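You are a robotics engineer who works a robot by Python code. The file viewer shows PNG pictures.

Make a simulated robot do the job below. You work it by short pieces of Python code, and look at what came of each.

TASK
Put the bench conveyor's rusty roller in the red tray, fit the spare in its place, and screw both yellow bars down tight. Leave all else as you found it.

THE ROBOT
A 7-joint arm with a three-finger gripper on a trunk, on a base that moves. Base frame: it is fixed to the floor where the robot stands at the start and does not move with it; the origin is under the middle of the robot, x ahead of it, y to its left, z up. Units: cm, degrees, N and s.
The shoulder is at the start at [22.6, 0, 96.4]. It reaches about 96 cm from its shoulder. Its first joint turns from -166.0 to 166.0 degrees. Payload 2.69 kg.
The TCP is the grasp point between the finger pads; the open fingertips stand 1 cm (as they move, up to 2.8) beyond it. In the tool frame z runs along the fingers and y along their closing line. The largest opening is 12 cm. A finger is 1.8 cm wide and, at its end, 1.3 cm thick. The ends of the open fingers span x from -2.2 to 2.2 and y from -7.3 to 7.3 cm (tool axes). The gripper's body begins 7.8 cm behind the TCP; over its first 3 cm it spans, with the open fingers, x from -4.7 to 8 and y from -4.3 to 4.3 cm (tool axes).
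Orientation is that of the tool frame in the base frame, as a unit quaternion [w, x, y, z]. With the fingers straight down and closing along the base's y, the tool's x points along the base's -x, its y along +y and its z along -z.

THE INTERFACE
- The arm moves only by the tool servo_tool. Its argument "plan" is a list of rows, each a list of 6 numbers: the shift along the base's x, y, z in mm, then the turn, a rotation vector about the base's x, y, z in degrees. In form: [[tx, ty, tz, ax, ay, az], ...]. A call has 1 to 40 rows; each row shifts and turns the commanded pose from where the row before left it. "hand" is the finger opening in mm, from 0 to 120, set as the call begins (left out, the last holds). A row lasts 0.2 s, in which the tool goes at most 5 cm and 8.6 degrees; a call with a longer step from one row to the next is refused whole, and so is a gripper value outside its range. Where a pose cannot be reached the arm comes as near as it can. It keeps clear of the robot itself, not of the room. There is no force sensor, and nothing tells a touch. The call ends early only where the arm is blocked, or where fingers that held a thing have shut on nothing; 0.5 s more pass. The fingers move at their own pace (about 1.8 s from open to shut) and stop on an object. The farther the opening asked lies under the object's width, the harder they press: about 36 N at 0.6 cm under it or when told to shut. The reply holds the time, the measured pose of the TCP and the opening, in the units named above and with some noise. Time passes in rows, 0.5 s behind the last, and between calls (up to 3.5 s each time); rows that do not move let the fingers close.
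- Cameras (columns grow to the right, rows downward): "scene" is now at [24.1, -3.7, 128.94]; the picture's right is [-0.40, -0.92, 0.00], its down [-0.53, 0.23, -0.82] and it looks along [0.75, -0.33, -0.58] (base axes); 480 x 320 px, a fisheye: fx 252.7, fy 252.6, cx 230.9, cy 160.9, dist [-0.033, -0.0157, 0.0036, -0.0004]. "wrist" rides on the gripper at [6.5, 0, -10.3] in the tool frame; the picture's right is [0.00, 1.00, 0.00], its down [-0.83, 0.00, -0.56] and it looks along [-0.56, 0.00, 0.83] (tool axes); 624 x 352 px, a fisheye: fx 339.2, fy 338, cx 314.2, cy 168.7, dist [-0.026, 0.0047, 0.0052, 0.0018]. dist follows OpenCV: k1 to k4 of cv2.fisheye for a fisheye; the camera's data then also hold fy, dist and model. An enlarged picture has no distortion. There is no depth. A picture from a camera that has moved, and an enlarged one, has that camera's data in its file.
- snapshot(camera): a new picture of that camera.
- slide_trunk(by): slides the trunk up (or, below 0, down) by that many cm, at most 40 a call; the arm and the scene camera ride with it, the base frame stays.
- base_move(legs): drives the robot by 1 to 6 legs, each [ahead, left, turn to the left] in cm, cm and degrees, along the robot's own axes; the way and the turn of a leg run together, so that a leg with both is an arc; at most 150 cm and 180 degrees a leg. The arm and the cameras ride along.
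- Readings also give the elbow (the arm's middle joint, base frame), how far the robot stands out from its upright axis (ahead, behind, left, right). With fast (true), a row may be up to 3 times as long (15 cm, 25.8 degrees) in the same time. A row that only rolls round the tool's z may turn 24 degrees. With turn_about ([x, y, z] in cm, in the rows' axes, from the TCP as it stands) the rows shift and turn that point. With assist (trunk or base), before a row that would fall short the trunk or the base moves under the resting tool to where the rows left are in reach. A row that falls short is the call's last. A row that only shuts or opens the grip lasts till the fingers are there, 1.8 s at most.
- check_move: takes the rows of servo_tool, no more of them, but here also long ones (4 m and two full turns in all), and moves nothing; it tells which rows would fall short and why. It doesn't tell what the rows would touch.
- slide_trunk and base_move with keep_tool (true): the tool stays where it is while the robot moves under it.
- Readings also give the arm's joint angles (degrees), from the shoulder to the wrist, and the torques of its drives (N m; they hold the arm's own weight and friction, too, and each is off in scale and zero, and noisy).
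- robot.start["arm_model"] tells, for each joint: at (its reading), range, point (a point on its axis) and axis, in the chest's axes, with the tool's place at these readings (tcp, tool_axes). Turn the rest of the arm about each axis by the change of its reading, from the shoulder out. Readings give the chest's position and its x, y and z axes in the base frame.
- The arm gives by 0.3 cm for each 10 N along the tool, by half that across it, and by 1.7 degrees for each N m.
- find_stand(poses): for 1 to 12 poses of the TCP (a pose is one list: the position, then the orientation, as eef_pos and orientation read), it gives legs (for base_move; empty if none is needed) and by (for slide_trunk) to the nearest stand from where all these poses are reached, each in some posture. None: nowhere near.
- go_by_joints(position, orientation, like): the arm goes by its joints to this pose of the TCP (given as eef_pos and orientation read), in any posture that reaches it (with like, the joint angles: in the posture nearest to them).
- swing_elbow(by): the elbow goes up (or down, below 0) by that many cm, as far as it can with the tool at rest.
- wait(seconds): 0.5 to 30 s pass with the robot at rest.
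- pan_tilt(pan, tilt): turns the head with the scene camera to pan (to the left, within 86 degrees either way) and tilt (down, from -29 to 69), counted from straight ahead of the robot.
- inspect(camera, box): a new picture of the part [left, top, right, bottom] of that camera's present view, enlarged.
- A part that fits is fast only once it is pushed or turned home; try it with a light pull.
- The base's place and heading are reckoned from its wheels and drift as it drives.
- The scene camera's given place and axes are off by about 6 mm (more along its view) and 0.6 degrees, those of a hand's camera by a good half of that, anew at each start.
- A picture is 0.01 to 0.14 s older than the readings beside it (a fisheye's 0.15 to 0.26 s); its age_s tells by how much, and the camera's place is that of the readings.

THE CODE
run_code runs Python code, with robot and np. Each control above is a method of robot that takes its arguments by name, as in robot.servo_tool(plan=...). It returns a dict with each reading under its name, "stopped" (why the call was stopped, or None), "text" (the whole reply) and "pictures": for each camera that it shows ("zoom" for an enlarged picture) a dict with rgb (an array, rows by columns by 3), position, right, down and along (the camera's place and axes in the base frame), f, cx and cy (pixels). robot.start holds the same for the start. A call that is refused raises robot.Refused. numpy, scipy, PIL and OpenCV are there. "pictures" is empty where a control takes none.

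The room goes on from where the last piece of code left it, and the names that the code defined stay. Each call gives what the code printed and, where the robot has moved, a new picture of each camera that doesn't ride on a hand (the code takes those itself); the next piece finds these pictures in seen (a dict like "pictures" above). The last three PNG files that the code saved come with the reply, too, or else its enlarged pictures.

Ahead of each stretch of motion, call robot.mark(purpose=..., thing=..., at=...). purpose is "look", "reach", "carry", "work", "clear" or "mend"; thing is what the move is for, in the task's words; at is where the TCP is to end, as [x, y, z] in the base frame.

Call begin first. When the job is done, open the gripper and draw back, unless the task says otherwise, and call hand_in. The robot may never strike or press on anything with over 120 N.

Request:
begin()

```text
The code runs in /workdir/runs/start0.
time_s: 0.0
eef_pos: [19.83, -38.61, 106.28]
orientation: [0.0, 0.0, 1.0, 0.0]
grip_width: 12.0
joint angles: [32.4, 119.3, 59.5, 101.4, 52.9, 109.7, 31.3]
joint torques: [0.08, 12.88, -8.16, -5.3, -0.09, 0.06, -0.01]
elbow: [46.7, -18.94, 115.48]
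trunk travel left (down, up): [-54.1, 7.2]
robot x, y, heading: [0.27, -0.05, -0.1]
stands out: [53.7, 30.6, 30.6, 46.7]
chest position: [12.61, 0.03, 96.55]
chest axes: [[1.0, 0.0, 0.0], [0.0, 1.0, 0.0], [0.0, 0.0, 1.0]]
head pan, tilt: [-23.6, 35.3]
at 0 s; pictures: scene
```

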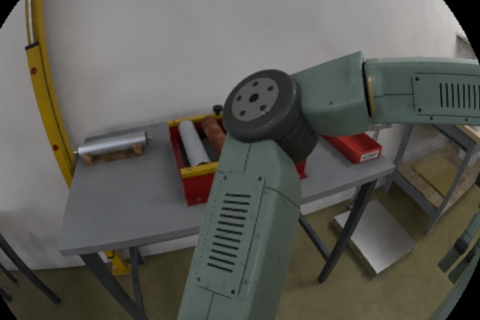

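```python
print(robot.start.keys())
for k,v in robot.start.items():
    if k not in('pictures',): print(k, v)
p=robot.start['pictures']['scene']
print({k:v for k,v in p.items() if k!='rgb'})
r=robot.snapshot(camera='wrist')
print(r['text'])
from PIL import Image
Image.fromarray(r['pictures']['wrist']['rgb']).save('w.png')
r=robot.inspect(camera='scene',box=[140,80,300,220])
Image.fromarray(r['pictures']['zoom']['rgb']).save('z.png')
print({k:v for k,v in r['pictures']['zoom'].items() if k!='rgb'}, r['pictures']['zoom']['rgb'].shape)
```

```text
dict_keys(['stopped', 'text', 'time_s', 'eef_pos', 'orientation', 'grip_width', 'joint angles', 'joint torques', 'elbow', 'trunk travel left (down, up)', 'robot x, y, heading', 'stands out', 'chest position', 'chest axes', 'head pan, tilt', 'pictures', 'arm_model'])
stopped None
text time_s: 0.0
eef_pos: [19.83, -38.61, 106.28]
orientation: [0.0, 0.0, 1.0, 0.0]
grip_width: 12.0
joint angles: [32.4, 119.3, 59.5, 101.4, 52.9, 109.7, 31.3]
joint torques: [0.08, 12.88, -8.16, -5.3, -0.09, 0.06, -0.01]
elbow: [46.7, -18.94, 115.48]
trunk travel left (down, up): [-54.1, 7.2]
robot x, y, heading: [0.27, -0.05, -0.1]
stands out: [53.7, 30.6, 30.6, 46.7]
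chest position: [12.61, 0.03, 96.55]
chest axes: [[1.0, 0.0, 0.0], [0.0, 1.0, 0.0], [0.0, 0.0, 1.0]]
head pan, tilt: [-23.6, 35.3]
time_s 0.0
eef_pos [19.83, -38.61, 106.28]
orientation [0.0, 0.0, 1.0, 0.0]
grip_width 12.0
joint angles [32.4, 119.3, 59.5, 101.4, 52.9, 109.7, 31.3]
joint torques [0.08, 12.88, -8.16, -5.3, -0.09, 0.06, -0.01]
elbow [46.7, -18.94, 115.48]
trunk travel left (down, up) [-54.1, 7.2]
robot x, y, heading [0.27, -0.05, -0.1]
stands out [53.7, 30.6, 30.6, 46.7]
chest position [12.61, 0.03, 96.55]
chest axes [[1.0, 0.0, 0.0], [0.0, 1.0, 0.0], [0.0, 0.0, 1.0]]
head pan, tilt [-23.6, 35.3]
arm_model {'at': [32.41, 119.3, 59.46, 101.43, 52.92, 109.71, 31.32], 'range': [[-164.0, 164.0], [-66.0, 124.0], [-147.0, 147.0], [2.0, 147.0], [-164.0, 164.0], [-115.0, 115.0], [-172.0, 172.0]], 'point': [[10.0, 0.0, 10.0], [10.0, 0.0, 0.0], [17.95, -5.05, 5.29], [34.13, -18.92, 19.18], [26.95, -26.59, 25.07], [7.26, -38.57, 33.33], [7.26, -38.57, 26.33]], 'axis': [[0.0, 0.0, -1.0], [-0.536, -0.8442, 0.0], [0.7362, -0.4674, 0.4894], [0.0835, -0.6549, -0.751], [-0.8041, -0.4894, 0.3374], [0.5199, -0.8542, 0.0], [-0.0001, -0.0001, -1.0]], 'slides': [False, False, False, False, False, False, False], 'tcp': [7.26, -38.57, 9.79], 'tool_axes': [[-1.0, 0.0, 0.0001], [0.0, 1.0, -0.0001], [-0.0001, -0.0001, -1.0]]}
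{'position': array([ 24.1 ,  -3.7 , 128.94]), 'right': array([-0.4   , -0.9165,  0.    ]), 'down': array([-0.5302,  0.2314, -0.8157]), 'along': array([ 0.7476, -0.3262, -0.5785]), 'f': 252.7, 'cx': 230.9, 'cy': 160.9, 'fy': 252.6, 'dist': array([-0.033 , -0.0157,  0.0036, -0.0004]), 'model': 'fisheye', 'age_s': 0.191}
taken
{'position': array([ 24.1 ,  -3.7 , 128.94]), 'right': array([-0.4   , -0.9165,  0.    ]), 'down': array([-0.5302,  0.2314, -0.8157]), 'along': array([ 0.7476, -0.3262, -0.5785]), 'f': 698.9, 'cx': 275.2, 'cy': 274.7, 'age_s': 0.191} (480, 480, 3)
at 0 s; pictures: w.png, z.png
```

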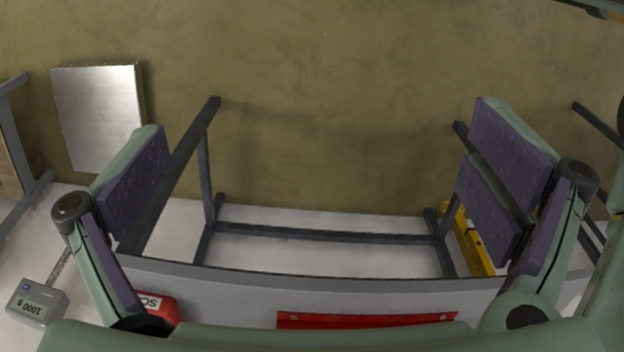

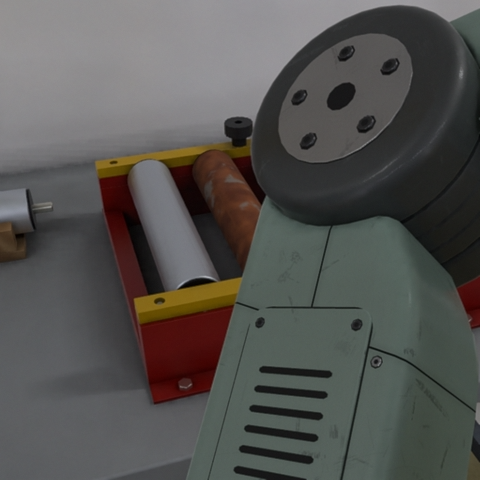

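```python
import cv2
from scipy.spatial.transform import Rotation as Rot
def ray(p,u,v):
    x=(u-p['cx'])/p['f']; y=(v-p['cy'])/p.get('fy',p['f'])
    if p.get('model')=='fisheye':
        td=np.hypot(x,y); k=p['dist']; t=td
        for _ in range(20):
            t=td/(1+k[0]*t**2+k[1]*t**4+k[2]*t**6+k[3]*t**8)
        if td>1e-9:
            d=np.sin(t)/td*(x*np.array(p['right'])+y*np.array(p['down']))+np.cos(t)*np.array(p['along'])
        else: d=np.array(p['along'])
    else:
        d=x*np.array(p['right'])+y*np.array(p['down'])+np.array(p['along'])
    return np.array(p['position'],float), d/np.linalg.norm(d)
def atz(p,u,v,z):
    o,d=ray(p,u,v); return o+d*(z-o[2])/d[2]
def proj(p,P):
    d=np.array(P,float)-p['position']; x,y,z=d@p['right'],d@p['down'],d@p['along']
    if p.get('model')=='fisheye':
        r=np.hypot(x,y); t=np.arctan2(r,z); k=p['dist']
        td=t*(1+k[0]*t**2+k[1]*t**4+k[2]*t**6+k[3]*t**8)
        return np.array([p['cx']+p['f']*td*x/r,p['cy']+p['fy']*td*y/r])
    return np.array([p['cx']+p['f']*x/z,p['cy']+p.get('fy',p['f'])*y/z])
def tri(obs):
    A=np.zeros((3,3));b=np.zeros(3);R=[]
    for p,u,v in obs:
        o,d=ray(p,u,v);M=np.eye(3)-np.outer(d,d);A+=M;b+=M@o;R.append((o,M))
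    X=np.linalg.solve(A,b)
    return X,[round(float(np.linalg.norm(M@(X-o))),2) for o,M in R]
def zoom(cam,box,name):
    p=robot.inspect(camera=cam,box=[int(b) for b in box])['pictures']['zoom']
    Image.fromarray(p['rgb']).save(name); return p
def snap(cam,name,s=1):
    p=robot.snapshot(camera=cam)['pictures'][cam]
    im=Image.fromarray(p['rgb'])
    if s!=1: im=im.resize((im.width*s,im.height*s),Image.LANCZOS)
    im.save(name); return p
np.set_printoptions(precision=2,suppress=True)
a0=zoom('scene',[65,105,160,185],'a.png')
b0=zoom('scene',[300,105,400,195],'b.png')
c0=zoom('scene',[160,100,240,180],'c.png')
print(a0['rgb'].shape,b0['rgb'].shape)
print([m for m in dir(robot) if not m.startswith('_')])
```

```text
(480, 480, 3) (480, 480, 3)
['Refused', 'start']
at 0 s; pictures: a.png, b.png, c.png
```

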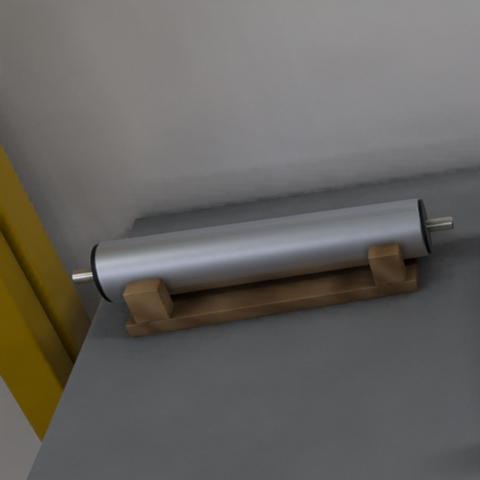

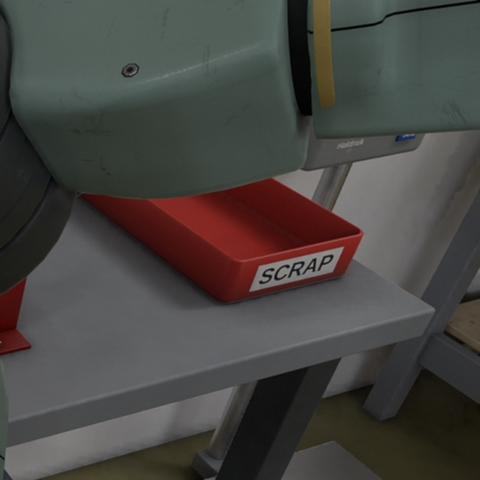

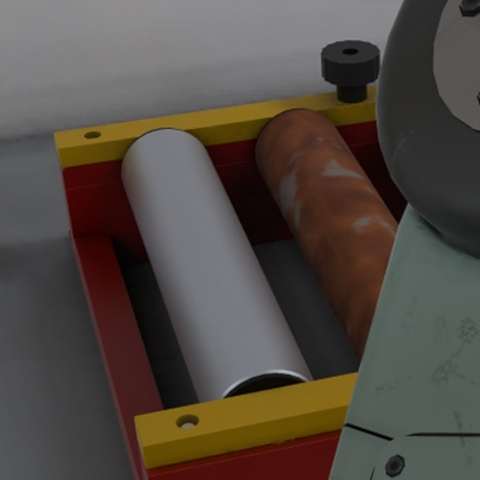

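```python
z0=zoom('scene',[140,80,300,220],'z.png')
w0=snap('wrist','w.png')
wz=zoom('wrist',[400,270,480,350],'a.png')
wz2=zoom('wrist',[100,240,210,350],'b.png')
print(tri([(z0,185,383),(w0,442,318)]))
print(tri([(b0,434,308),(w0,118,262)]))
print({k:v for k,v in w0.items() if k!='rgb'})
```

```text
(array([ 68.1 , -14.25,  85.66]), [0.03, 0.03])
(array([ 50.36, -68.94,  89.58]), [1.62, 1.62])
{'position': array([ 13.32, -38.66, 116.6 ]), 'right': array([-0.01,  1.  , -0.  ]), 'down': array([0.83, 0.01, 0.56]), 'along': array([ 0.56,  0.  , -0.83]), 'f': 339.2, 'cx': 314.2, 'cy': 168.7, 'fy': 338.0, 'dist': array([-0.03,  0.  ,  0.01,  0.  ]), 'model': 'fisheye', 'age_s': 0.248}
at 0 s; pictures: w.png, a.png, b.png
```

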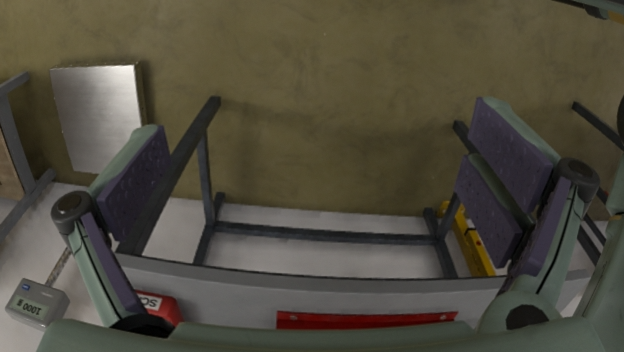

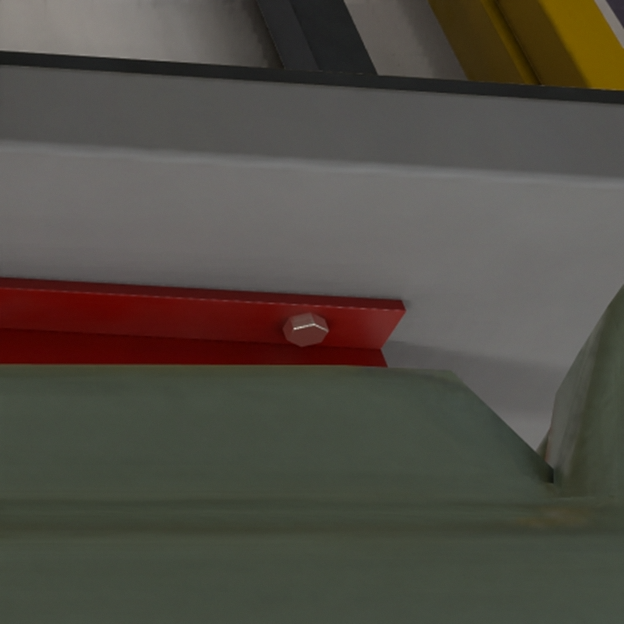

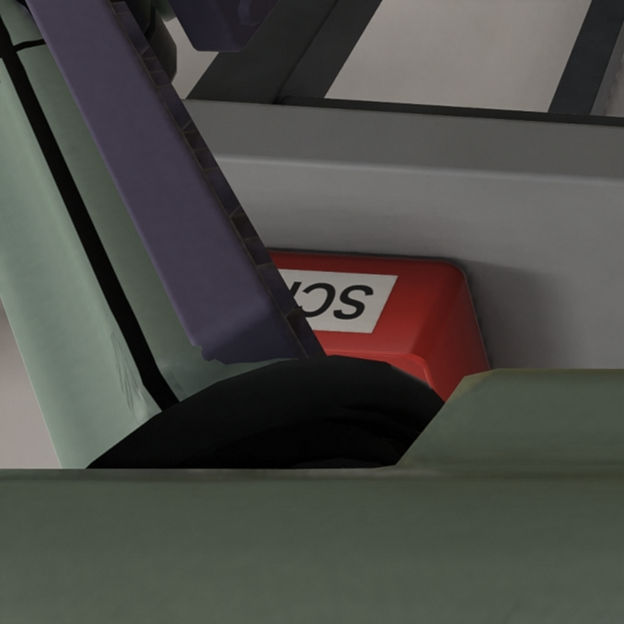

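```python
print(tri([(z0,185,383),(wz,306,330)]))
print(tri([(z0,153,403),(wz,402,301)]))
print(tri([(b0,250,291),(wz2,398,275)]))
print(tri([(b0,259,265),(wz2,374,333)]))
s0=robot.start['pictures']['scene']
T=85
print('table',atz(s0,60,251,T),atz(b0,434,308,T),atz(a0,135,219,T),atz(a0,479,168,T))
print('tray',atz(b0,225,304,T),atz(b0,345,276,T))
print('cradle',atz(a0,130,336,T),atz(a0,417,291,T))
for z in (92,94,96):
  print(z,'bar near',atz(c0,136,416,z),atz(c0,141,446,z),'far',atz(c0,54,132,z),atz(c0,59,150,z),'knob',atz(c0,352,98,z))
print('spare',atz(a0,73,278,90),atz(a0,453,222,90))
```

```text
(array([ 67.8 , -14.15,  85.82]), [0.13, 0.13])
(array([ 67.2 , -11.05,  85.2 ]), [0.12, 0.12])
(array([ 61.92, -65.5 ,  86.2 ]), [0.24, 0.24])
(array([ 62.  , -65.42,  88.81]), [0.24, 0.24])
table [63.25 23.39 85.  ] [ 55.24 -79.83  85.  ] [118.61  19.17  85.  ] [116.38 -13.09  85.  ]
tray [ 62.71 -64.13  85.  ] [ 61.55 -77.26  85.  ]
cradle [97.53 17.74 85.  ] [95.01 -4.01 85.  ]
92 bar near [ 73.45 -11.86  92.  ] [ 71.37 -11.55  92.  ] far [101.73 -14.26  92.  ] [ 99.35 -14.05  92.  ] knob [ 99.16 -31.58  92.  ]
94 bar near [ 70.78 -11.42  94.  ] [ 68.81 -11.12  94.  ] far [ 97.53 -13.69  94.  ] [ 95.28 -13.49  94.  ] knob [ 95.09 -30.07  94.  ]
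96 bar near [ 68.11 -10.98  96.  ] [ 66.25 -10.7   96.  ] far [ 93.32 -13.12  96.  ] [ 91.2  -12.93  96.  ] knob [ 91.03 -28.56  96.  ]
spare [99.39 20.06 90.  ] [96.51 -8.15 90.  ]
at 0 s; pictures: none, as the robot has not moved
```

```python
AM=robot.start['arm_model']
AT=np.array(AM['at']);PT=np.array(AM['point']);AX=np.array(AM['axis']);AX=AX/np.linalg.norm(AX,axis=1)[:,None];RG=np.array(AM['range'])
def fk(q,chest=(0,0,0)):
    R=np.eye(3);t=np.zeros(3);pts=[]
    for i in range(7):
        pts.append(R@PT[i]+t)
        Ri=Rot.from_rotvec(AX[i]*np.radians(q[i]-AT[i])).as_matrix()
        t=R@(PT[i]-Ri@PT[i])+t;R=R@Ri
    c=np.array(chest)
    return R@np.array(AM['tcp'])+t+c, R@np.array(AM['tool_axes']).T, np.array(pts)+c
def Rdown(yaw): return Rot.from_euler('z',yaw,degrees=True).as_matrix()@np.diag([-1.,1,-1])
def quat(R):
    x,y,z,w=Rot.from_matrix(R).as_quat(); return [float(w),float(x),float(y),float(z)]
def Rq(q): return Rot.from_quat([q[1],q[2],q[3],q[0]]).as_matrix()
from scipy.optimize import least_squares
def ik(P,R,q0,chest):
    def f(q):
        p,Rr,_=fk(q,chest)
        return np.r_[p-P,Rot.from_matrix(Rr@R.T).as_rotvec()*50,(q-q0)*0.002]
    s=least_squares(f,np.clip(q0,RG[:,0]+.1,RG[:,1]-.1),bounds=(RG[:,0],RG[:,1]))
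    return s.x,np.linalg.norm(s.fun[:6])
chest=np.array([12.6+20,-26,103.5])
q=AT.copy();p0=fk(q,chest)[0]
for name,P,yaw in [('nearhi',(68,-27,110),0),('near',(68,-27,99),0),('far',(93,-29,99),0),('rust',(80,-24,93),0),('tray',(76,-72,89),0),('spare',(98,6,90),90),('sparehi',(98,6,104),90),('set',(72,8,89),0)]:
    P=np.array(P,float);p0,R0,_=fk(q,chest);y0=np.degrees(np.arctan2(-R0[1,0],-R0[0,0]))
    for s in np.linspace(0,1,12)[1:]:
        q,e=ik(p0+(P-p0)*s,Rdown(y0+(yaw-y0)*s),q,chest)
    print(name,q,round(e,2),fk(q,chest)[2][3])
print(robot.find_stand(poses=[[68,-27,99,0,0,1,0],[93,-29,99,0,0,1,0],[93,-29,108,0,0,1,0],[76,-72,89,0,0,1,0],[98,6,90]+quat(Rdown(90)),[98,6,103]+quat(Rdown(90))])['text'])
```

```text
nearhi [-64.32 106.19  41.86 125.29  44.99 115.   101.26] 0.0 [ 59.38   3.47 116.06]
near [-66.78  96.18  52.9  139.12  56.54 108.13 100.09] 0.0 [ 59.21   5.57 109.49]
far [-44.29  99.04  70.17  94.72  78.78 108.72 126.12] 0.0 [ 70.23  -3.68 110.34]
rust [-64.05  91.06  68.8  124.71  76.65 106.66 117.18] 0.0 [ 61.3    4.9  105.44]
tray [10.67 97.85 85.16 85.75 82.49 95.37 82.89] 0.0 [ 76.95 -36.05 108.71]
spare [-62.23  96.13  82.98  64.12  87.49  98.97  87.54] 0.0 [ 62.35   4.   107.77]
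sparehi [-56.   107.57  78.78  49.45  83.36 109.7   93.66] 0.0 [ 64.54   0.34 115.02]
set [-104.01   87.54   74.58  112.54   86.3   105.18  171.31] 0.0 [ 37.18   9.75 102.89]
legs: [[30.0, -22.5, 0.0]]
by: 0.0
at 0 s; pictures: scene
```

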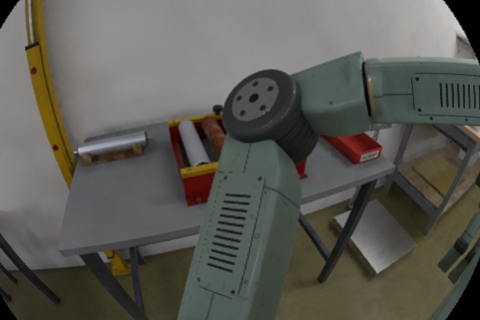

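```python
robot.mark(purpose='reach',thing='bench conveyor',at=[39.8,-63.6,113.2])
r=robot.slide_trunk(by=7);print(r['stopped'])
r=robot.base_move(legs=[[20,-25,0]]);print(r['text'])
r=robot.pan_tilt(pan=0,tilt=46);print(r['text'])
s1=snap('scene','s.png',2)
```

```text
None
time_s: 4.2
eef_pos: [39.74, -62.88, 113.21]
orientation: [0.0, -0.001, 1.0, 0.0]
grip_width: 12.0
joint angles: [32.3, 119.3, 59.5, 101.4, 52.9, 109.7, 31.4]
joint torques: [-0.06, 13.12, -8.16, -5.39, -0.05, 0.1, -0.02]
elbow: [66.39, -43.12, 122.49]
trunk travel left (down, up): [-61.1, 0.2]
robot x, y, heading: [19.81, -24.2, 0.1]
stands out: [53.7, 30.6, 30.6, 46.8]
chest position: [32.3, -24.37, 103.4]
chest axes: [[1.0, 0.0022, -0.0001], [-0.0022, 1.0, 0.0002], [0.0001, -0.0002, 1.0]]
head pan, tilt: [-23.6, 35.3]
time_s: 5.5
eef_pos: [39.75, -62.89, 113.22]
orientation: [0.0, -0.001, 1.0, 0.0]
grip_width: 12.0
joint angles: [32.3, 119.3, 59.5, 101.4, 52.9, 109.7, 31.4]
joint torques: [-0.18, 12.81, -8.19, -5.26, -0.09, 0.09, -0.03]
elbow: [66.6, -42.97, 122.46]
trunk travel left (down, up): [-61.1, 0.2]
robot x, y, heading: [19.84, -24.23, 0.1]
stands out: [53.7, 30.6, 30.6, 46.7]
chest position: [32.32, -24.38, 103.4]
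chest axes: [[1.0, 0.0022, 0.0], [-0.0022, 1.0, 0.0], [0.0, 0.0, 1.0]]
head pan, tilt: [0.0, 46.0]
at 5 s; pictures: scene, s.png
```

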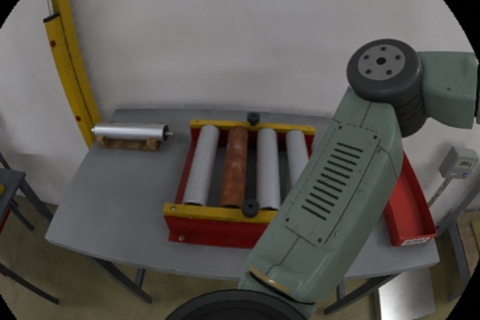

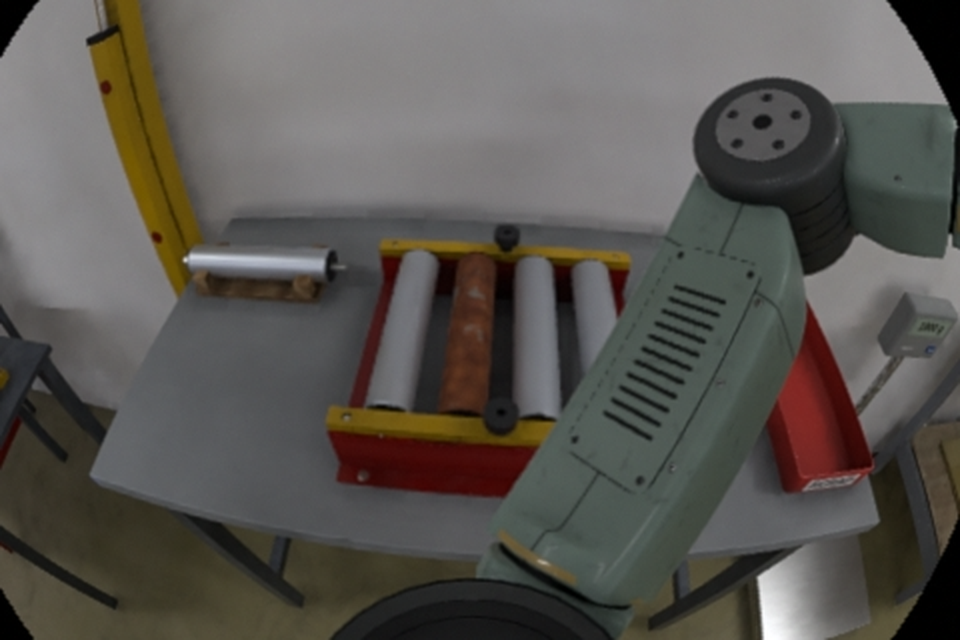

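```python
n1=zoom('scene',[210,168,290,248],'a.png')
f1=zoom('scene',[213,85,293,165],'b.png')
l1=zoom('scene',[150,172,230,252],'c.png')
print({k:v for k,v in n1.items() if k!='rgb'})
```

```text
{'position': array([ 43.82, -24.29, 134.25]), 'right': array([ 0., -1.,  0.]), 'down': array([-0.72, -0.  , -0.69]), 'along': array([ 0.69,  0.  , -0.72]), 'f': 1409.9, 'cx': 124.5, 'cy': -40.3, 'age_s': 0.203}
at 5 s; pictures: a.png, b.png, c.png
```

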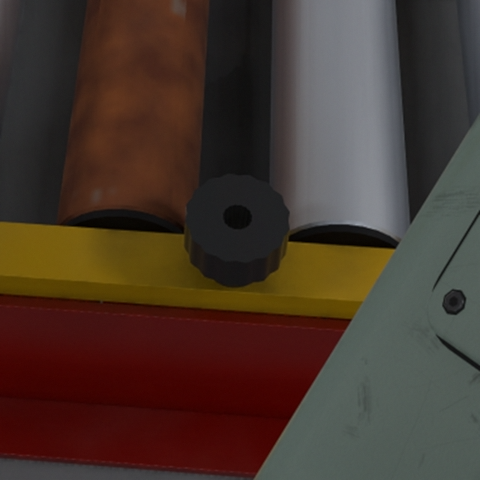

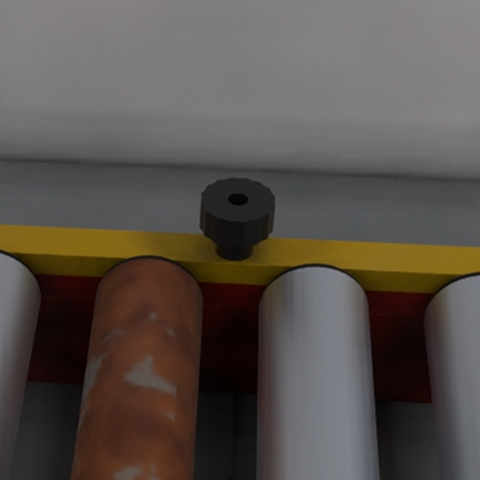

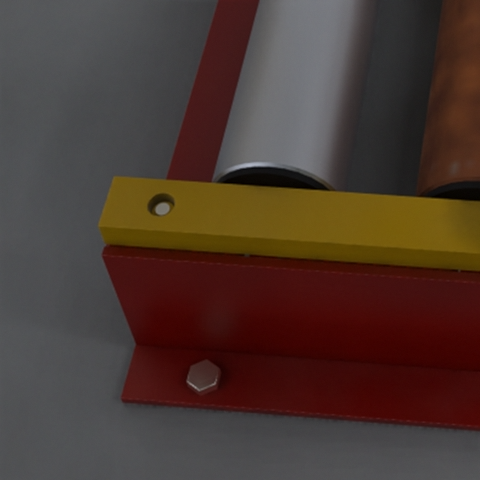

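```python
print('far knob',tri([(c0,350,51),(f1,238,199)]))
print('near L hole',tri([(c0,187.5,421.5),(l1,161.5,205)]))
print('near bar corner',tri([(c0,136,416),(l1,113,177)]),tri([(c0,141,446),(l1,99,226)]))
print('bolt',tri([(z0,185,383),(l1,203,375)]),tri([(z0,153,403),(l1,123,401)]))
fl1=zoom('scene',[170,95,230,155],'a.png')
sp1=zoom('scene',[85,90,180,185],'b.png')
fr1=zoom('scene',[275,100,335,160],'c.png')
```

```text
far knob (array([ 95.5 , -30.08,  96.77]), [0.14, 0.14])
near L hole (array([ 69.94, -13.21,  93.83]), [0.09, 0.09])
near bar corner (array([ 70.98, -11.37,  93.96]), [0.12, 0.12]) (array([ 69.18, -11.15,  93.76]), [0.05, 0.05])
bolt (array([ 67.25, -13.97,  86.62]), [0.1, 0.1]) (array([ 66.58, -10.97,  86.01]), [0.02, 0.02])
at 5 s; pictures: a.png, b.png, c.png
```

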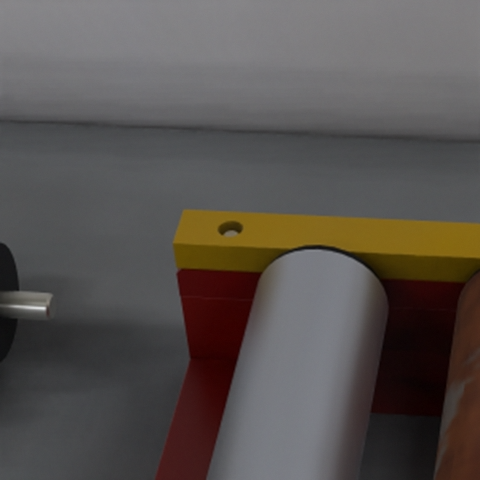

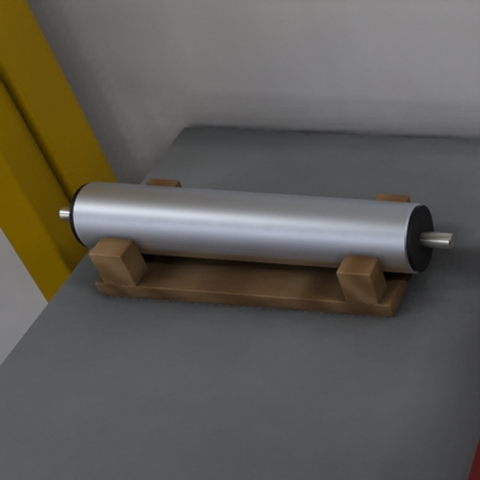

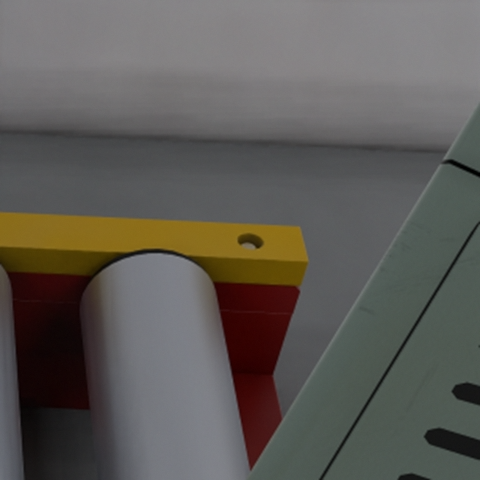

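```python
print('far L hole',tri([(c0,93,135),(fl1,230,229)]))
zb=93.8
print('farL',atz(fl1,230,229,zb),'farR',atz(fr1,250.5,241,zb),'nearL',atz(l1,161.5,205,zb))
print('far corners',atz(fl1,183,210,zb),atz(fl1,173,243,zb),atz(fr1,301,227,zb),atz(fr1,308,262,zb))
for z in (96.5,96.8,97.1):
    print('knobs',atz(n1,237.5,216,z),atz(f1,238,199,z), 'dia',np.linalg.norm(atz(n1,185,218,z)-atz(n1,290,218,z)))
print('spare R tip',tri([(a0,453,222),(sp1,452,240)]),'L tip',tri([(a0,73,278),(sp1,60,214)]))
print('cradle',tri([(a0,130,336),(sp1,98,294)]),tri([(a0,417,291),(sp1,392,317)]))
print('table far',tri([(a0,135,219),(sp1,185,127)]))
print('rust width',atz(n1,57,232,92),atz(n1,186,232,92),atz(f1,91,310,92),atz(f1,203,310,92), atz(f1,259,320,92),atz(f1,370,320,92))
```

```text
far L hole (array([ 96.58, -15.5 ,  94.  ]), [0.14, 0.14])
farL [ 97.04 -15.35  93.8 ] farR [ 94.81 -44.82  93.8 ] nearL [ 70.04 -13.13  93.8 ]
far corners [ 98.19 -13.48  93.8 ] [ 96.2  -13.34  93.8 ] [ 95.64 -46.88  93.8 ] [ 93.59 -46.64  93.8 ]
knobs [ 68.97 -27.82  96.5 ] [ 96.06 -30.05  96.5 ] dia 3.319610838180305
knobs [ 68.77 -27.79  96.8 ] [ 95.65 -30.    96.8 ] dia 3.293229824896758
knobs [ 68.57 -27.76  97.1 ] [ 95.23 -29.95  97.1 ] dia 3.266848811613204
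spare R tip (array([97.44, -8.11, 89.65]), [0.16, 0.16]) L tip (array([100.16,  20.36,  89.75]), [0.15, 0.15])
cradle (array([95.47, 17.18, 86.35]), [0.12, 0.12]) (array([93.53, -3.94, 86.02]), [0.11, 0.11])
table far (array([117.39,  18.93,  85.7 ]), [0.14, 0.14])
rust width [ 71.29 -21.87  92.  ] [ 71.3 -26.4  92. ] [ 93.8  -23.52  92.  ] [ 93.81 -28.61  92.  ] [ 93.12 -31.11  92.  ] [ 93.13 -36.12  92.  ]
at 5 s; pictures: none, as the robot has not moved
```

```python
from scipy.interpolate import CubicSpline, PchipInterpolator
def yaw_of(q):
    R=Rq(q);return np.degrees(np.arctan2(-R[1,0],-R[0,0]))
ST={}
def rep(r,show=True):
    ST['r']=r
    R=Rq(r['orientation'])
    if show: print('t',r['time_s'],'pos',r['eef_pos'],'cmd',ST.get('P'),'yaw %.1f'%yaw_of(r['orientation']),ST.get('yaw'),'tilt',np.round(np.degrees(R[:2,2]),2),'w',r['grip_width'],'stop',r['stopped'],'\n  q',r['joint angles'],'tq',r['joint torques'],'chest',r['chest position'])
    return r
ST['P']=np.array(r['eef_pos']);ST['yaw']=yaw_of(r['orientation'])
def rows_for(way,yaw=None,step=3.5,astep=7.0,ease=True,nmin=1,yspan=(0,1)):
    W=np.array([ST['P']]+[np.array(w,float) for w in way])
    d=np.r_[0,np.cumsum(np.maximum(np.linalg.norm(np.diff(W,axis=0),axis=1),1e-4))]
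    f=PchipInterpolator(d/d[-1],W)
    dy=0 if yaw is None else yaw-ST['yaw']
    for n in range(nmin,200):
        t=np.linspace(0,1,n+1)
        s=(0.45*t+0.55*(3*t**2-2*t**3)) if ease else t
        Pn=f(s);Y=dy*np.clip((s-yspan[0])/(yspan[1]-yspan[0]),0,1)
        D=np.diff(Pn,axis=0);A=np.diff(Y)
        if np.linalg.norm(D,axis=1).max()<=step and np.abs(A).max()<=astep: break
    return [[float(a*10) for a in D[i]]+[0.,0.,float(A[i])] for i in range(n)],W[-1],ST['yaw']+dy
def go(way,yaw=None,hand=None,check=False,show=True,**k):
    if np.ndim(way)==1: way=[way]
    rows,P,Y=rows_for(way,yaw,**k)
    if check:
        print(len(rows),robot.check_move(plan=rows[:40])['text']);return
    for i in range(0,len(rows),40):
        kw={} if hand is None else {'hand':hand}
        r=robot.servo_tool(plan=rows[i:i+40],**kw)
        if r['stopped']: break
    ST['P']=P;ST['yaw']=Y
    if r['stopped']:
        print('STOPPED',r['text'])
    return rep(r,show)
def grip(mm,show=True):
    return rep(robot.servo_tool(plan=[[0,0,0,0,0,0]],hand=mm),show)
go([(59,-53,112),(68.8,-27.8,103.5)],yaw=-55,check=True)
```

```text
18 every row is in reach
at 5 s; pictures: scene
```

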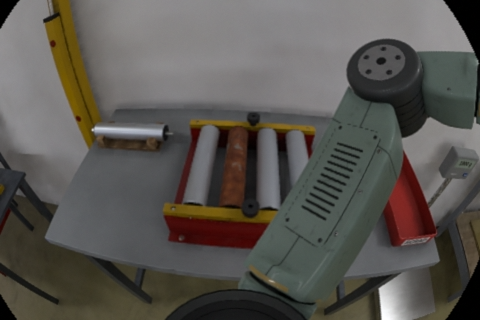

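```python
robot.mark(purpose='reach',thing='knob of the near yellow bar',at=[68.8,-27.8,98])
r=go([(59,-53,112),(68.8,-27.8,103.5)],yaw=-55,hand=55)
w1=snap('wrist','w.png',2)
s2=snap('scene','s.png',2)
print(proj(w1,(68.8,-27.8,96.8)))
```

```text
t 9.5 pos [68.72, -27.76, 103.47] cmd [ 68.8 -27.8 103.5] yaw -54.9 -55.0 tilt [ 0.05 -0.15] w 5.51 stop None 
  q [-61.5, 102.2, 49.6, 132.4, 51.9, 108.7, 153.1] tq [-0.27, 11.52, -7.27, -5.23, -0.07, 0.17, -0.06] chest [32.32, -24.39, 103.45]
[315.29  91.56]
at 9 s; pictures: scene, w.png, s.png
```

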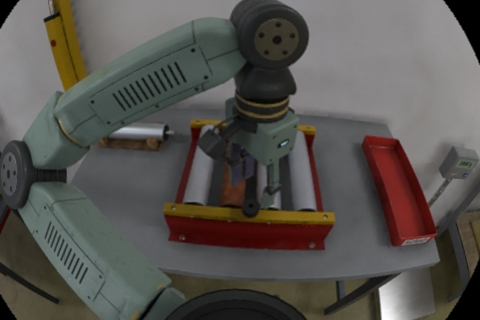

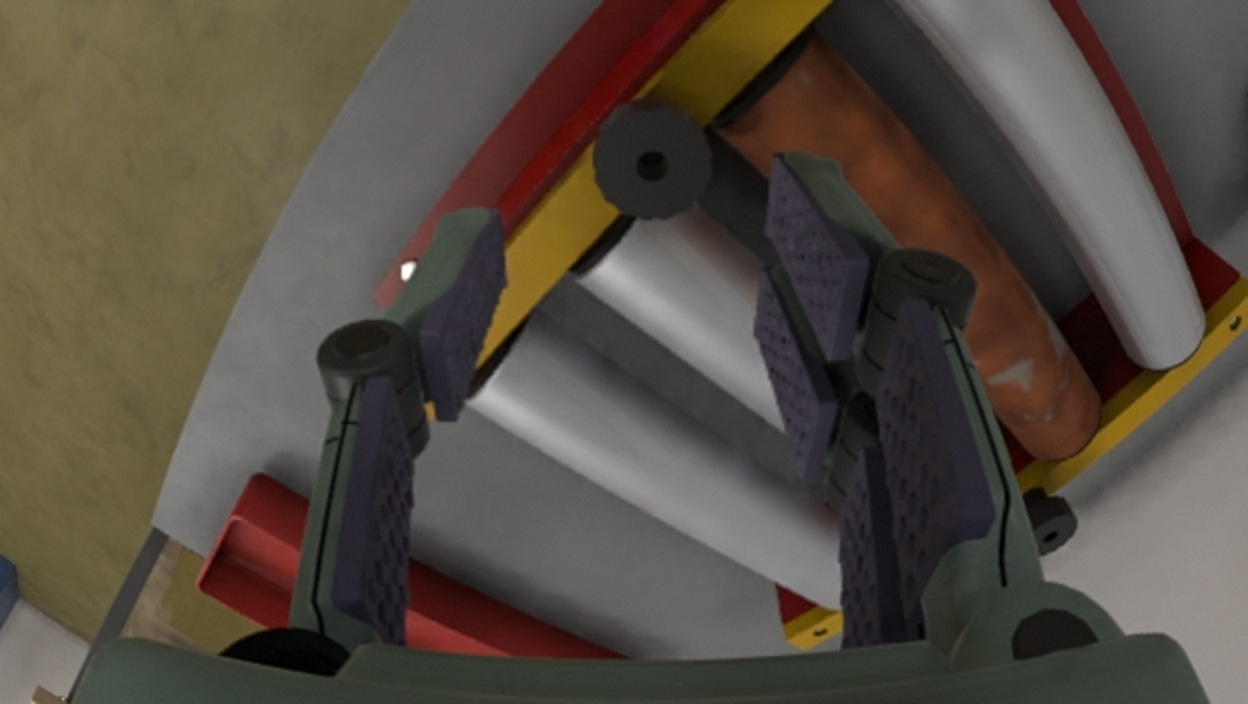

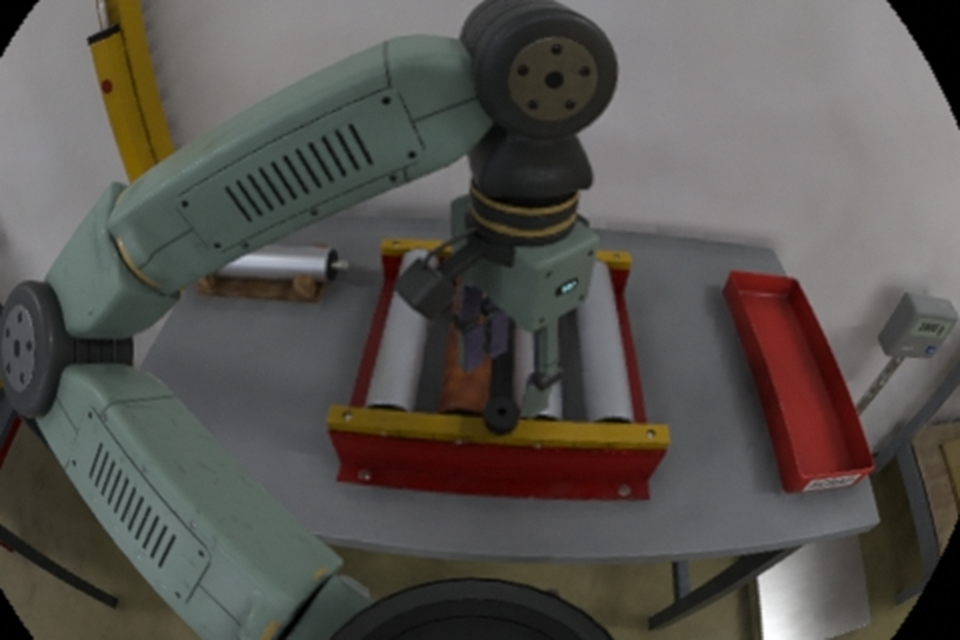

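```python
def wz_(box,name):
    p=zoom('wrist',box,name); p['tcp']=np.array(ST['r']['eef_pos']);p['R']=Rq(ST['r']['orientation']);p['cmd']=ST['P'].copy();p['yaw']=ST['yaw'];return p
k1=wz_([274,29,378,133],'a.png')
k1f=wz_([472,215,576,319],'b.png')
nr2=zoom('scene',[270,180,350,260],'c.png')
print({k:v for k,v in k1.items() if k!='rgb'})
```

```text
{'position': array([ 65.  , -22.52, 113.81]), 'right': array([ 0.82,  0.58, -0.  ]), 'down': array([ 0.48, -0.68,  0.56]), 'along': array([ 0.32, -0.46, -0.83]), 'f': 1830.5, 'cx': 241.9, 'cy': 817.7, 'age_s': 0.24, 'tcp': array([ 68.72, -27.76, 103.47]), 'R': array([[-0.57,  0.82,  0.  ],
       [ 0.82,  0.57, -0.  ],
       [-0.  , -0.  , -1.  ]]), 'cmd': array([ 68.8, -27.8, 103.5]), 'yaw': np.float64(-55.0)}
at 9 s; pictures: a.png, b.png, c.png
```

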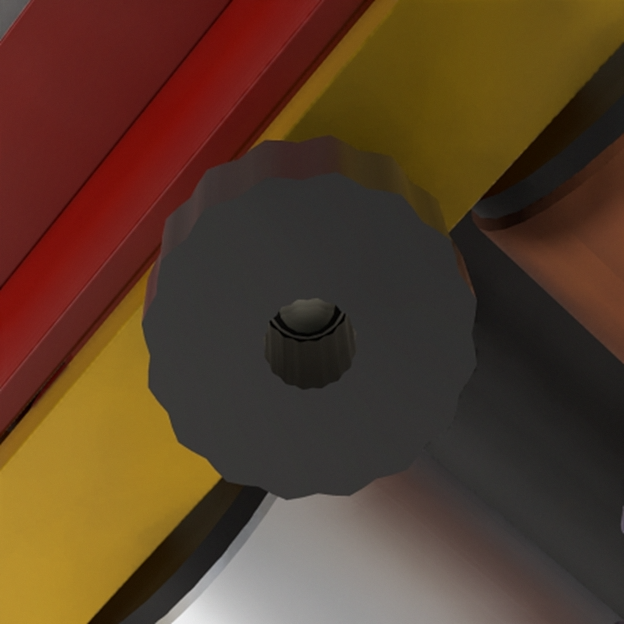

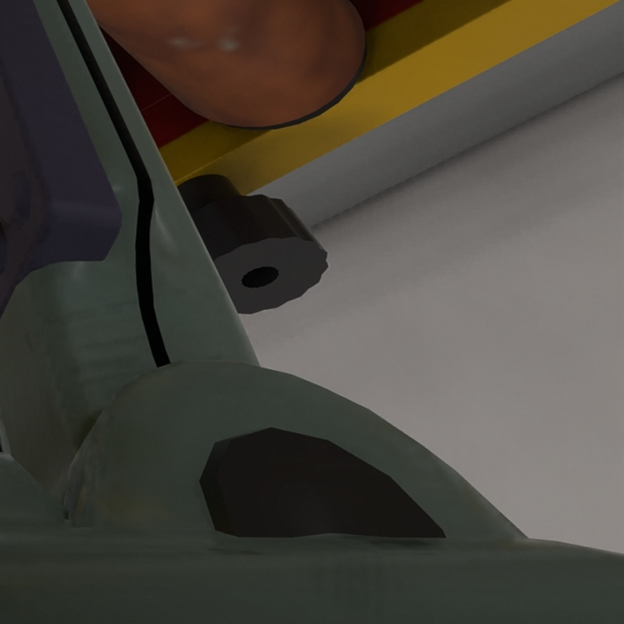

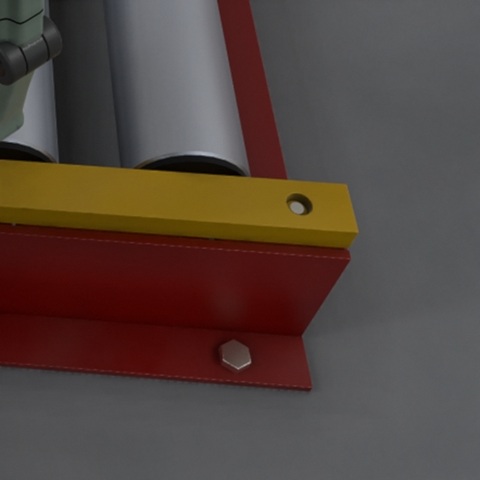

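```python
print(tri([(n1,237.5,216),(k1,310,343)]), tri([(f1,238,199),(k1f,260,277)]))
for z in (96.5,96.8,97.1): print(atz(k1,310,343,z), np.linalg.norm(atz(k1,142,335,z)-atz(k1,477,335,z)))
pL=wz_([175,95,295,215],'a.png')
pR=wz_([335,70,510,245],'b.png')
```

```text
(array([ 69.4 , -27.65,  95.61]), [0.28, 0.28]) (array([ 97.53, -30.21,  95.43]), [0.01, 0.01])
[ 69.07 -27.14  96.5 ] 3.244780674841032
[ 69.   -27.06  96.8 ] 3.1885453078593833
[ 68.93 -26.98  97.1 ] 3.1323099408777306
at 9 s; pictures: a.png, b.png
```

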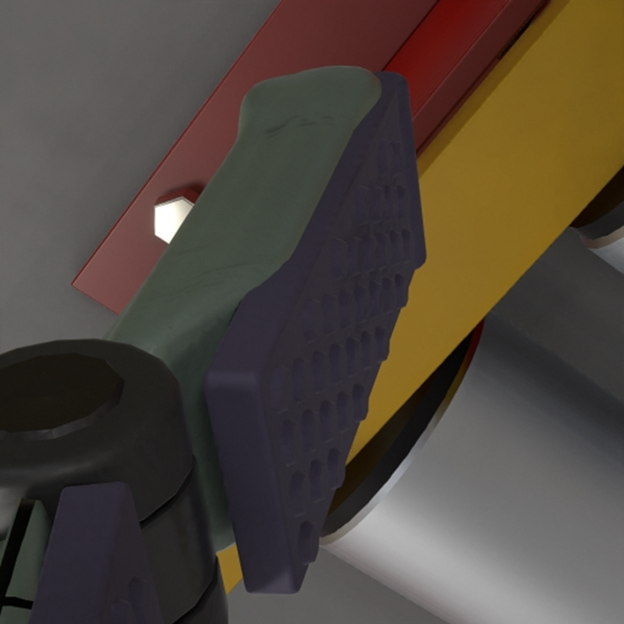

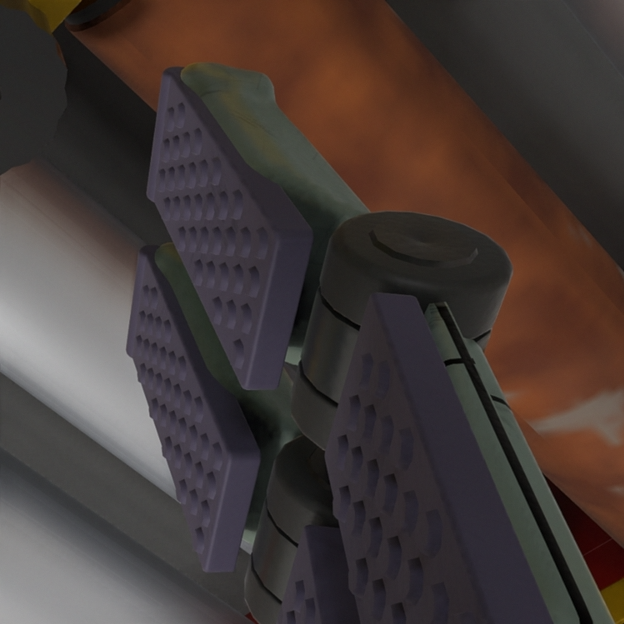

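```python
C0=np.array([6.5,0,-10.3]);ang=np.radians(34)
RC0=np.array([[0,1,0],[-np.cos(ang),0,-np.sin(ang)],[-np.sin(ang),0,np.cos(ang)]])  # rows: right, down, along in tool
print((k1['R'].T@(k1['position']-k1['tcp'])), np.round(np.array([k1['right'],k1['down'],k1['along']])@k1['R'],4).tolist())
obs=[(pL,405,75,0.9,-1,0),(pL,427,262,-0.9,-1,0),(pL,262,378,0.9,-1,1),(pL,297,590,-0.9,-1,1),
(pR,165,70,2.2,1,0),(pR,147,195,.4,1,0),(pR,279,237,2.2,1,1),(pR,247,387,.4,1,1),
(pR,141,248,-.4,1,0),(pR,126,352,-2.2,1,0),(pR,231,456,-.4,1,1),(pR,203,570,-2.2,1,1)]
def padres(x,obs=obs,hw=2.755):
    RC=RC0@Rot.from_rotvec(np.radians(x[3:6])).as_matrix().T;out=[]
    for p,u,v,X,s,k in obs:
        d=RC@(np.array([X,s*(hw+x[8+k]),x[6+k]])-C0-x[:3])
        out+=[(p['cx']+p['f']*d[0]/d[2]-u)/3,(p['cy']+p['f']*d[1]/d[2]-v)/3]
    return np.r_[out,x[:3]/0.3,x[3:6]/0.35,x[8:10]/0.05]
s=least_squares(padres,np.r_[np.zeros(6),2,-1.5,0,0]);print(s.x,s.fun*3)
for p,u,v,X,sg,k in obs:
    o,d=ray(p,u,v);o=p['R'].T@(o-p['tcp']);d=p['R'].T@d
    print(X,o+d*(sg*2.755-o[1])/d[1])
```

```text
[  6.4   -0.04 -10.36] [[0.0038, 1.0, -0.0005], [-0.8303, 0.0028, -0.5573], [-0.5574, 0.0026, 0.8302]]
[-0.08 -0.19  0.   -0.03 -0.31 -0.4   2.39 -2.13  0.    0.19] [ 1.55  0.95 -0.42 -1.18 -2.06 -3.31  3.56  5.3   0.36 -1.33  0.87  1.8
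 -0.39 -4.51 -3.62  4.41 -0.1  -0.07  0.69 -0.01 -1.12 -3.72  0.34  1.98
 -0.77 -1.94  0.   -0.3  -2.62 -3.46  0.13 11.15]
0.9 [ 0.74 -2.75  2.96]
-0.9 [-1.19 -2.75  3.02]
0.9 [ 1.01 -2.75 -2.28]
-0.9 [-0.61 -2.75 -2.36]
2.2 [2.44 2.75 1.78]
0.4 [0.73 2.75 1.87]
2.2 [ 2.63  2.75 -3.04]
0.4 [ 1.13  2.75 -3.04]
-0.4 [-0.04  2.75  1.81]
-2.2 [-1.8   2.75  1.9 ]
-0.4 [ 0.31  2.75 -3.02]
-2.2 [-1.31  2.75 -2.92]
at 9 s; pictures: none, as the robot has not moved
```

```python
r=go((68.98,-27.3,99.0),step=2)
w2=snap('wrist','w.png',2)
c=proj(w2,(69,-27.06,96.8));print(c)
k2=wz_([c[0]-52,c[1]-52,c[0]+52,c[1]+52],'a.png')
n2=zoom('scene',[210,160,290,240],'b.png')
for i in range(5):
    p=robot.snapshot(camera='wrist');print(p['pictures']['wrist']['position'],p['pictures']['wrist']['along'].tolist(),p.get('eef_pos'))
```

```text
t 10.5 pos [68.9, -27.25, 98.86] cmd [ 68.98 -27.3   99.  ] yaw -54.8 -55.0 tilt [ 0.05 -0.15] w 5.51 stop None 
  q [-65.3, 101.4, 56.0, 137.2, 56.6, 103.0, 155.6] tq [0.25, 11.34, -7.08, -4.93, 0.05, -0.01, -0.07] chest [32.32, -24.38, 103.35]
[318.18 127.97]
[ 65.17 -21.93 109.31] [0.3231, -0.4564, -0.829] None
[ 65.17 -21.93 109.31] [0.3231, -0.4564, -0.829] None
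[ 65.17 -21.93 109.31] [0.3231, -0.4564, -0.829] None
[ 65.17 -21.93 109.31] [0.3231, -0.4564, -0.829] None
[ 65.17 -21.93 109.31] [0.3231, -0.4564, -0.829] None
at 10 s; pictures: scene, w.png, a.png, b.png
```

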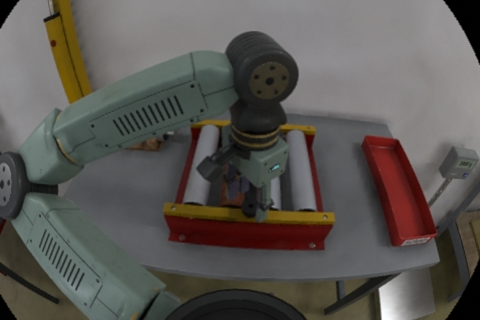

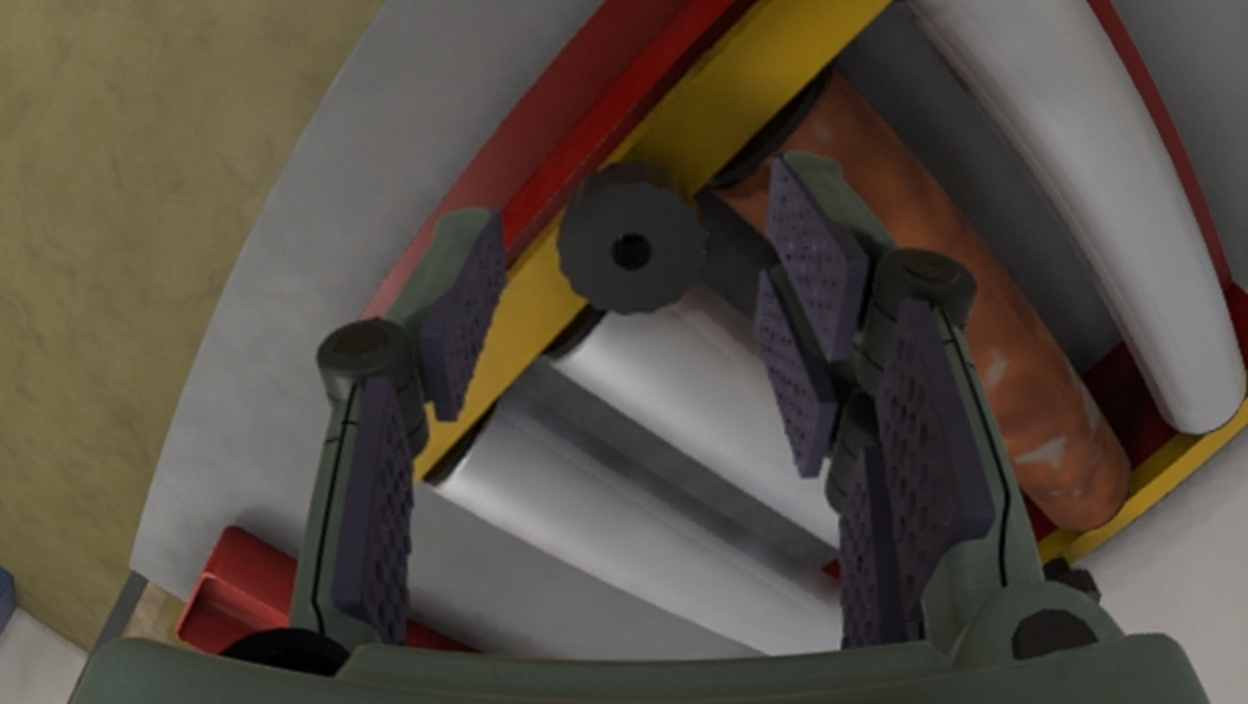

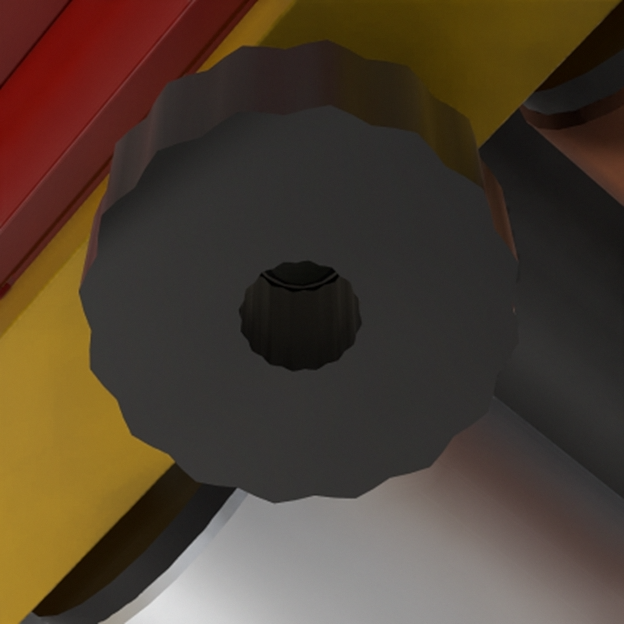

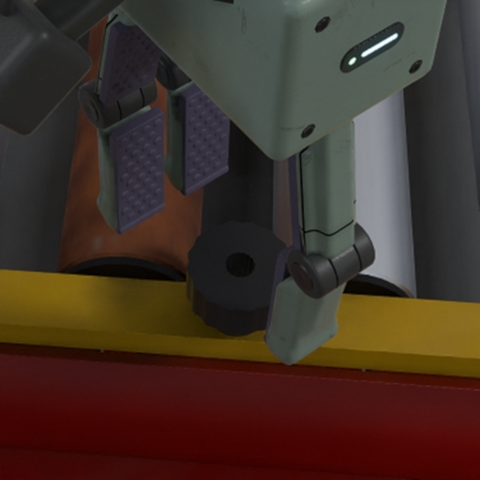

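```python
v2=[(329,106),(417,134),(480,187),(516,263),(430,466),(357,497),(274,502),(197,481),(132,434),(90,367),(79,290),(101,213),(157,150),(238,111)]
v1=[(326,173),(392,193),(445,238),(476,301),(409,471),(351,495),(287,499),(226,481),(178,441),(148,387),(142,323),(161,259),(202,208),(261,178)]
def circ(p,vs,z):
    X=np.array([atz(p,u,v,z)[:2] for u,v in vs])
    A=np.c_[2*X,np.ones(len(X))];s=np.linalg.lstsq(A,(X**2).sum(1),rcond=None)[0]
    R=np.sqrt(s[2]+s[:2]@s[:2]);return s[:2],round(2*R,3),round(np.std(np.linalg.norm(X-s[:2],axis=1)),3)
for z in (96.0,96.4,96.8,97.2): print(z,circ(k1,v1,z),circ(k2,v2,z))
print(k2['position'],k2['R'].T@(k2['position']-k2['tcp']))
# scene camera check against finger tips
Rt=k2['R'];t=np.array([68.92,-27.26,98.95])
for X in [(2.2,2.755,2.39),(.4,2.755,2.39),(-.4,2.755,2.39),(-2.2,2.755,2.39),(.9,-2.755,2.39)]:
    print(proj(n2,t+Rt@np.array(X)))
```

```text
96.0 (array([ 69.2 , -27.29]), np.float64(3.376), np.float64(0.014)) (array([ 69.12, -27.37]), np.float64(3.347), np.float64(0.005))
96.4 (array([ 69.1 , -27.19]), np.float64(3.3), np.float64(0.014)) (array([ 69.  , -27.21]), np.float64(3.246), np.float64(0.005))
96.8 (array([ 69.01, -27.08]), np.float64(3.224), np.float64(0.014)) (array([ 68.88, -27.04]), np.float64(3.146), np.float64(0.005))
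97.2 (array([ 68.92, -26.97]), np.float64(3.149), np.float64(0.013)) (array([ 68.76, -26.88]), np.float64(3.045), np.float64(0.004))
[ 65.17 -21.93 109.31] [  6.47   0.01 -10.47]
[112.68 238.03]
[158.73 211.08]
[178.73 199.37]
[222.76 173.6 ]
[254.17 343.05]
at 10 s; pictures: none, as the robot has not moved
```

```python
WC=np.r_[s.x[:6]];SC=np.zeros(6)
def cw(p,x=None):
    x=WC if x is None else x
    M=np.array([p['right'],p['down'],p['along']]);Rt=M.T@RC0   # tool axes in base
    q=dict(p);q['position']=p['position']+Rt@x[:3]
    M2=RC0@Rot.from_rotvec(np.radians(x[3:6])).as_matrix().T@Rt.T
    q['right'],q['down'],q['along']=M2;return q
def toolpose(p):
    M=np.array([p['right'],p['down'],p['along']]);Rt=M.T@RC0
    return p['position']-Rt@C0,Rt
def cs(p,x=None):
    x=SC if x is None else x
    q=dict(p);q['position']=p['position']+x[:3]
    M=np.array([p['right'],p['down'],p['along']])@Rot.from_rotvec(np.radians(x[3:6])).as_matrix().T
    q['right'],q['down'],q['along']=M;return q
print(tri([(n2,234,268.5),(cw(k2),300,316),(cw(k1),310,343)]))
for z in (95.6,96.0,96.4,96.8): print(z,circ(cw(k1),v1,z),circ(cw(k2),v2,z),atz(n2,234,268.5,z))
print(toolpose(k1)[0],toolpose(k2)[0])
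```

```text
(array([ 69.22, -27.65,  95.81]), [0.08, 0.06, 0.09])
95.6 (array([ 69.29, -27.63]), np.float64(3.462), np.float64(0.015)) (array([ 69.23, -27.75]), np.float64(3.462), np.float64(0.006)) [ 69.41 -27.74  95.6 ]
96.0 (array([ 69.19, -27.52]), np.float64(3.386), np.float64(0.014)) (array([ 69.1 , -27.59]), np.float64(3.361), np.float64(0.006)) [ 69.14 -27.7   96.  ]
96.4 (array([ 69.09, -27.41]), np.float64(3.31), np.float64(0.014)) (array([ 68.98, -27.42]), np.float64(3.26), np.float64(0.006)) [ 68.88 -27.67  96.4 ]
96.8 (array([ 69. , -27.3]), np.float64(3.234), np.float64(0.014)) (array([ 68.86, -27.26]), np.float64(3.159), np.float64(0.005)) [ 68.61 -27.63  96.8 ]
[ 68.76 -27.83 103.51] [ 68.93 -27.24  99.01]
at 10 s; pictures: none, as the robot has not moved
```

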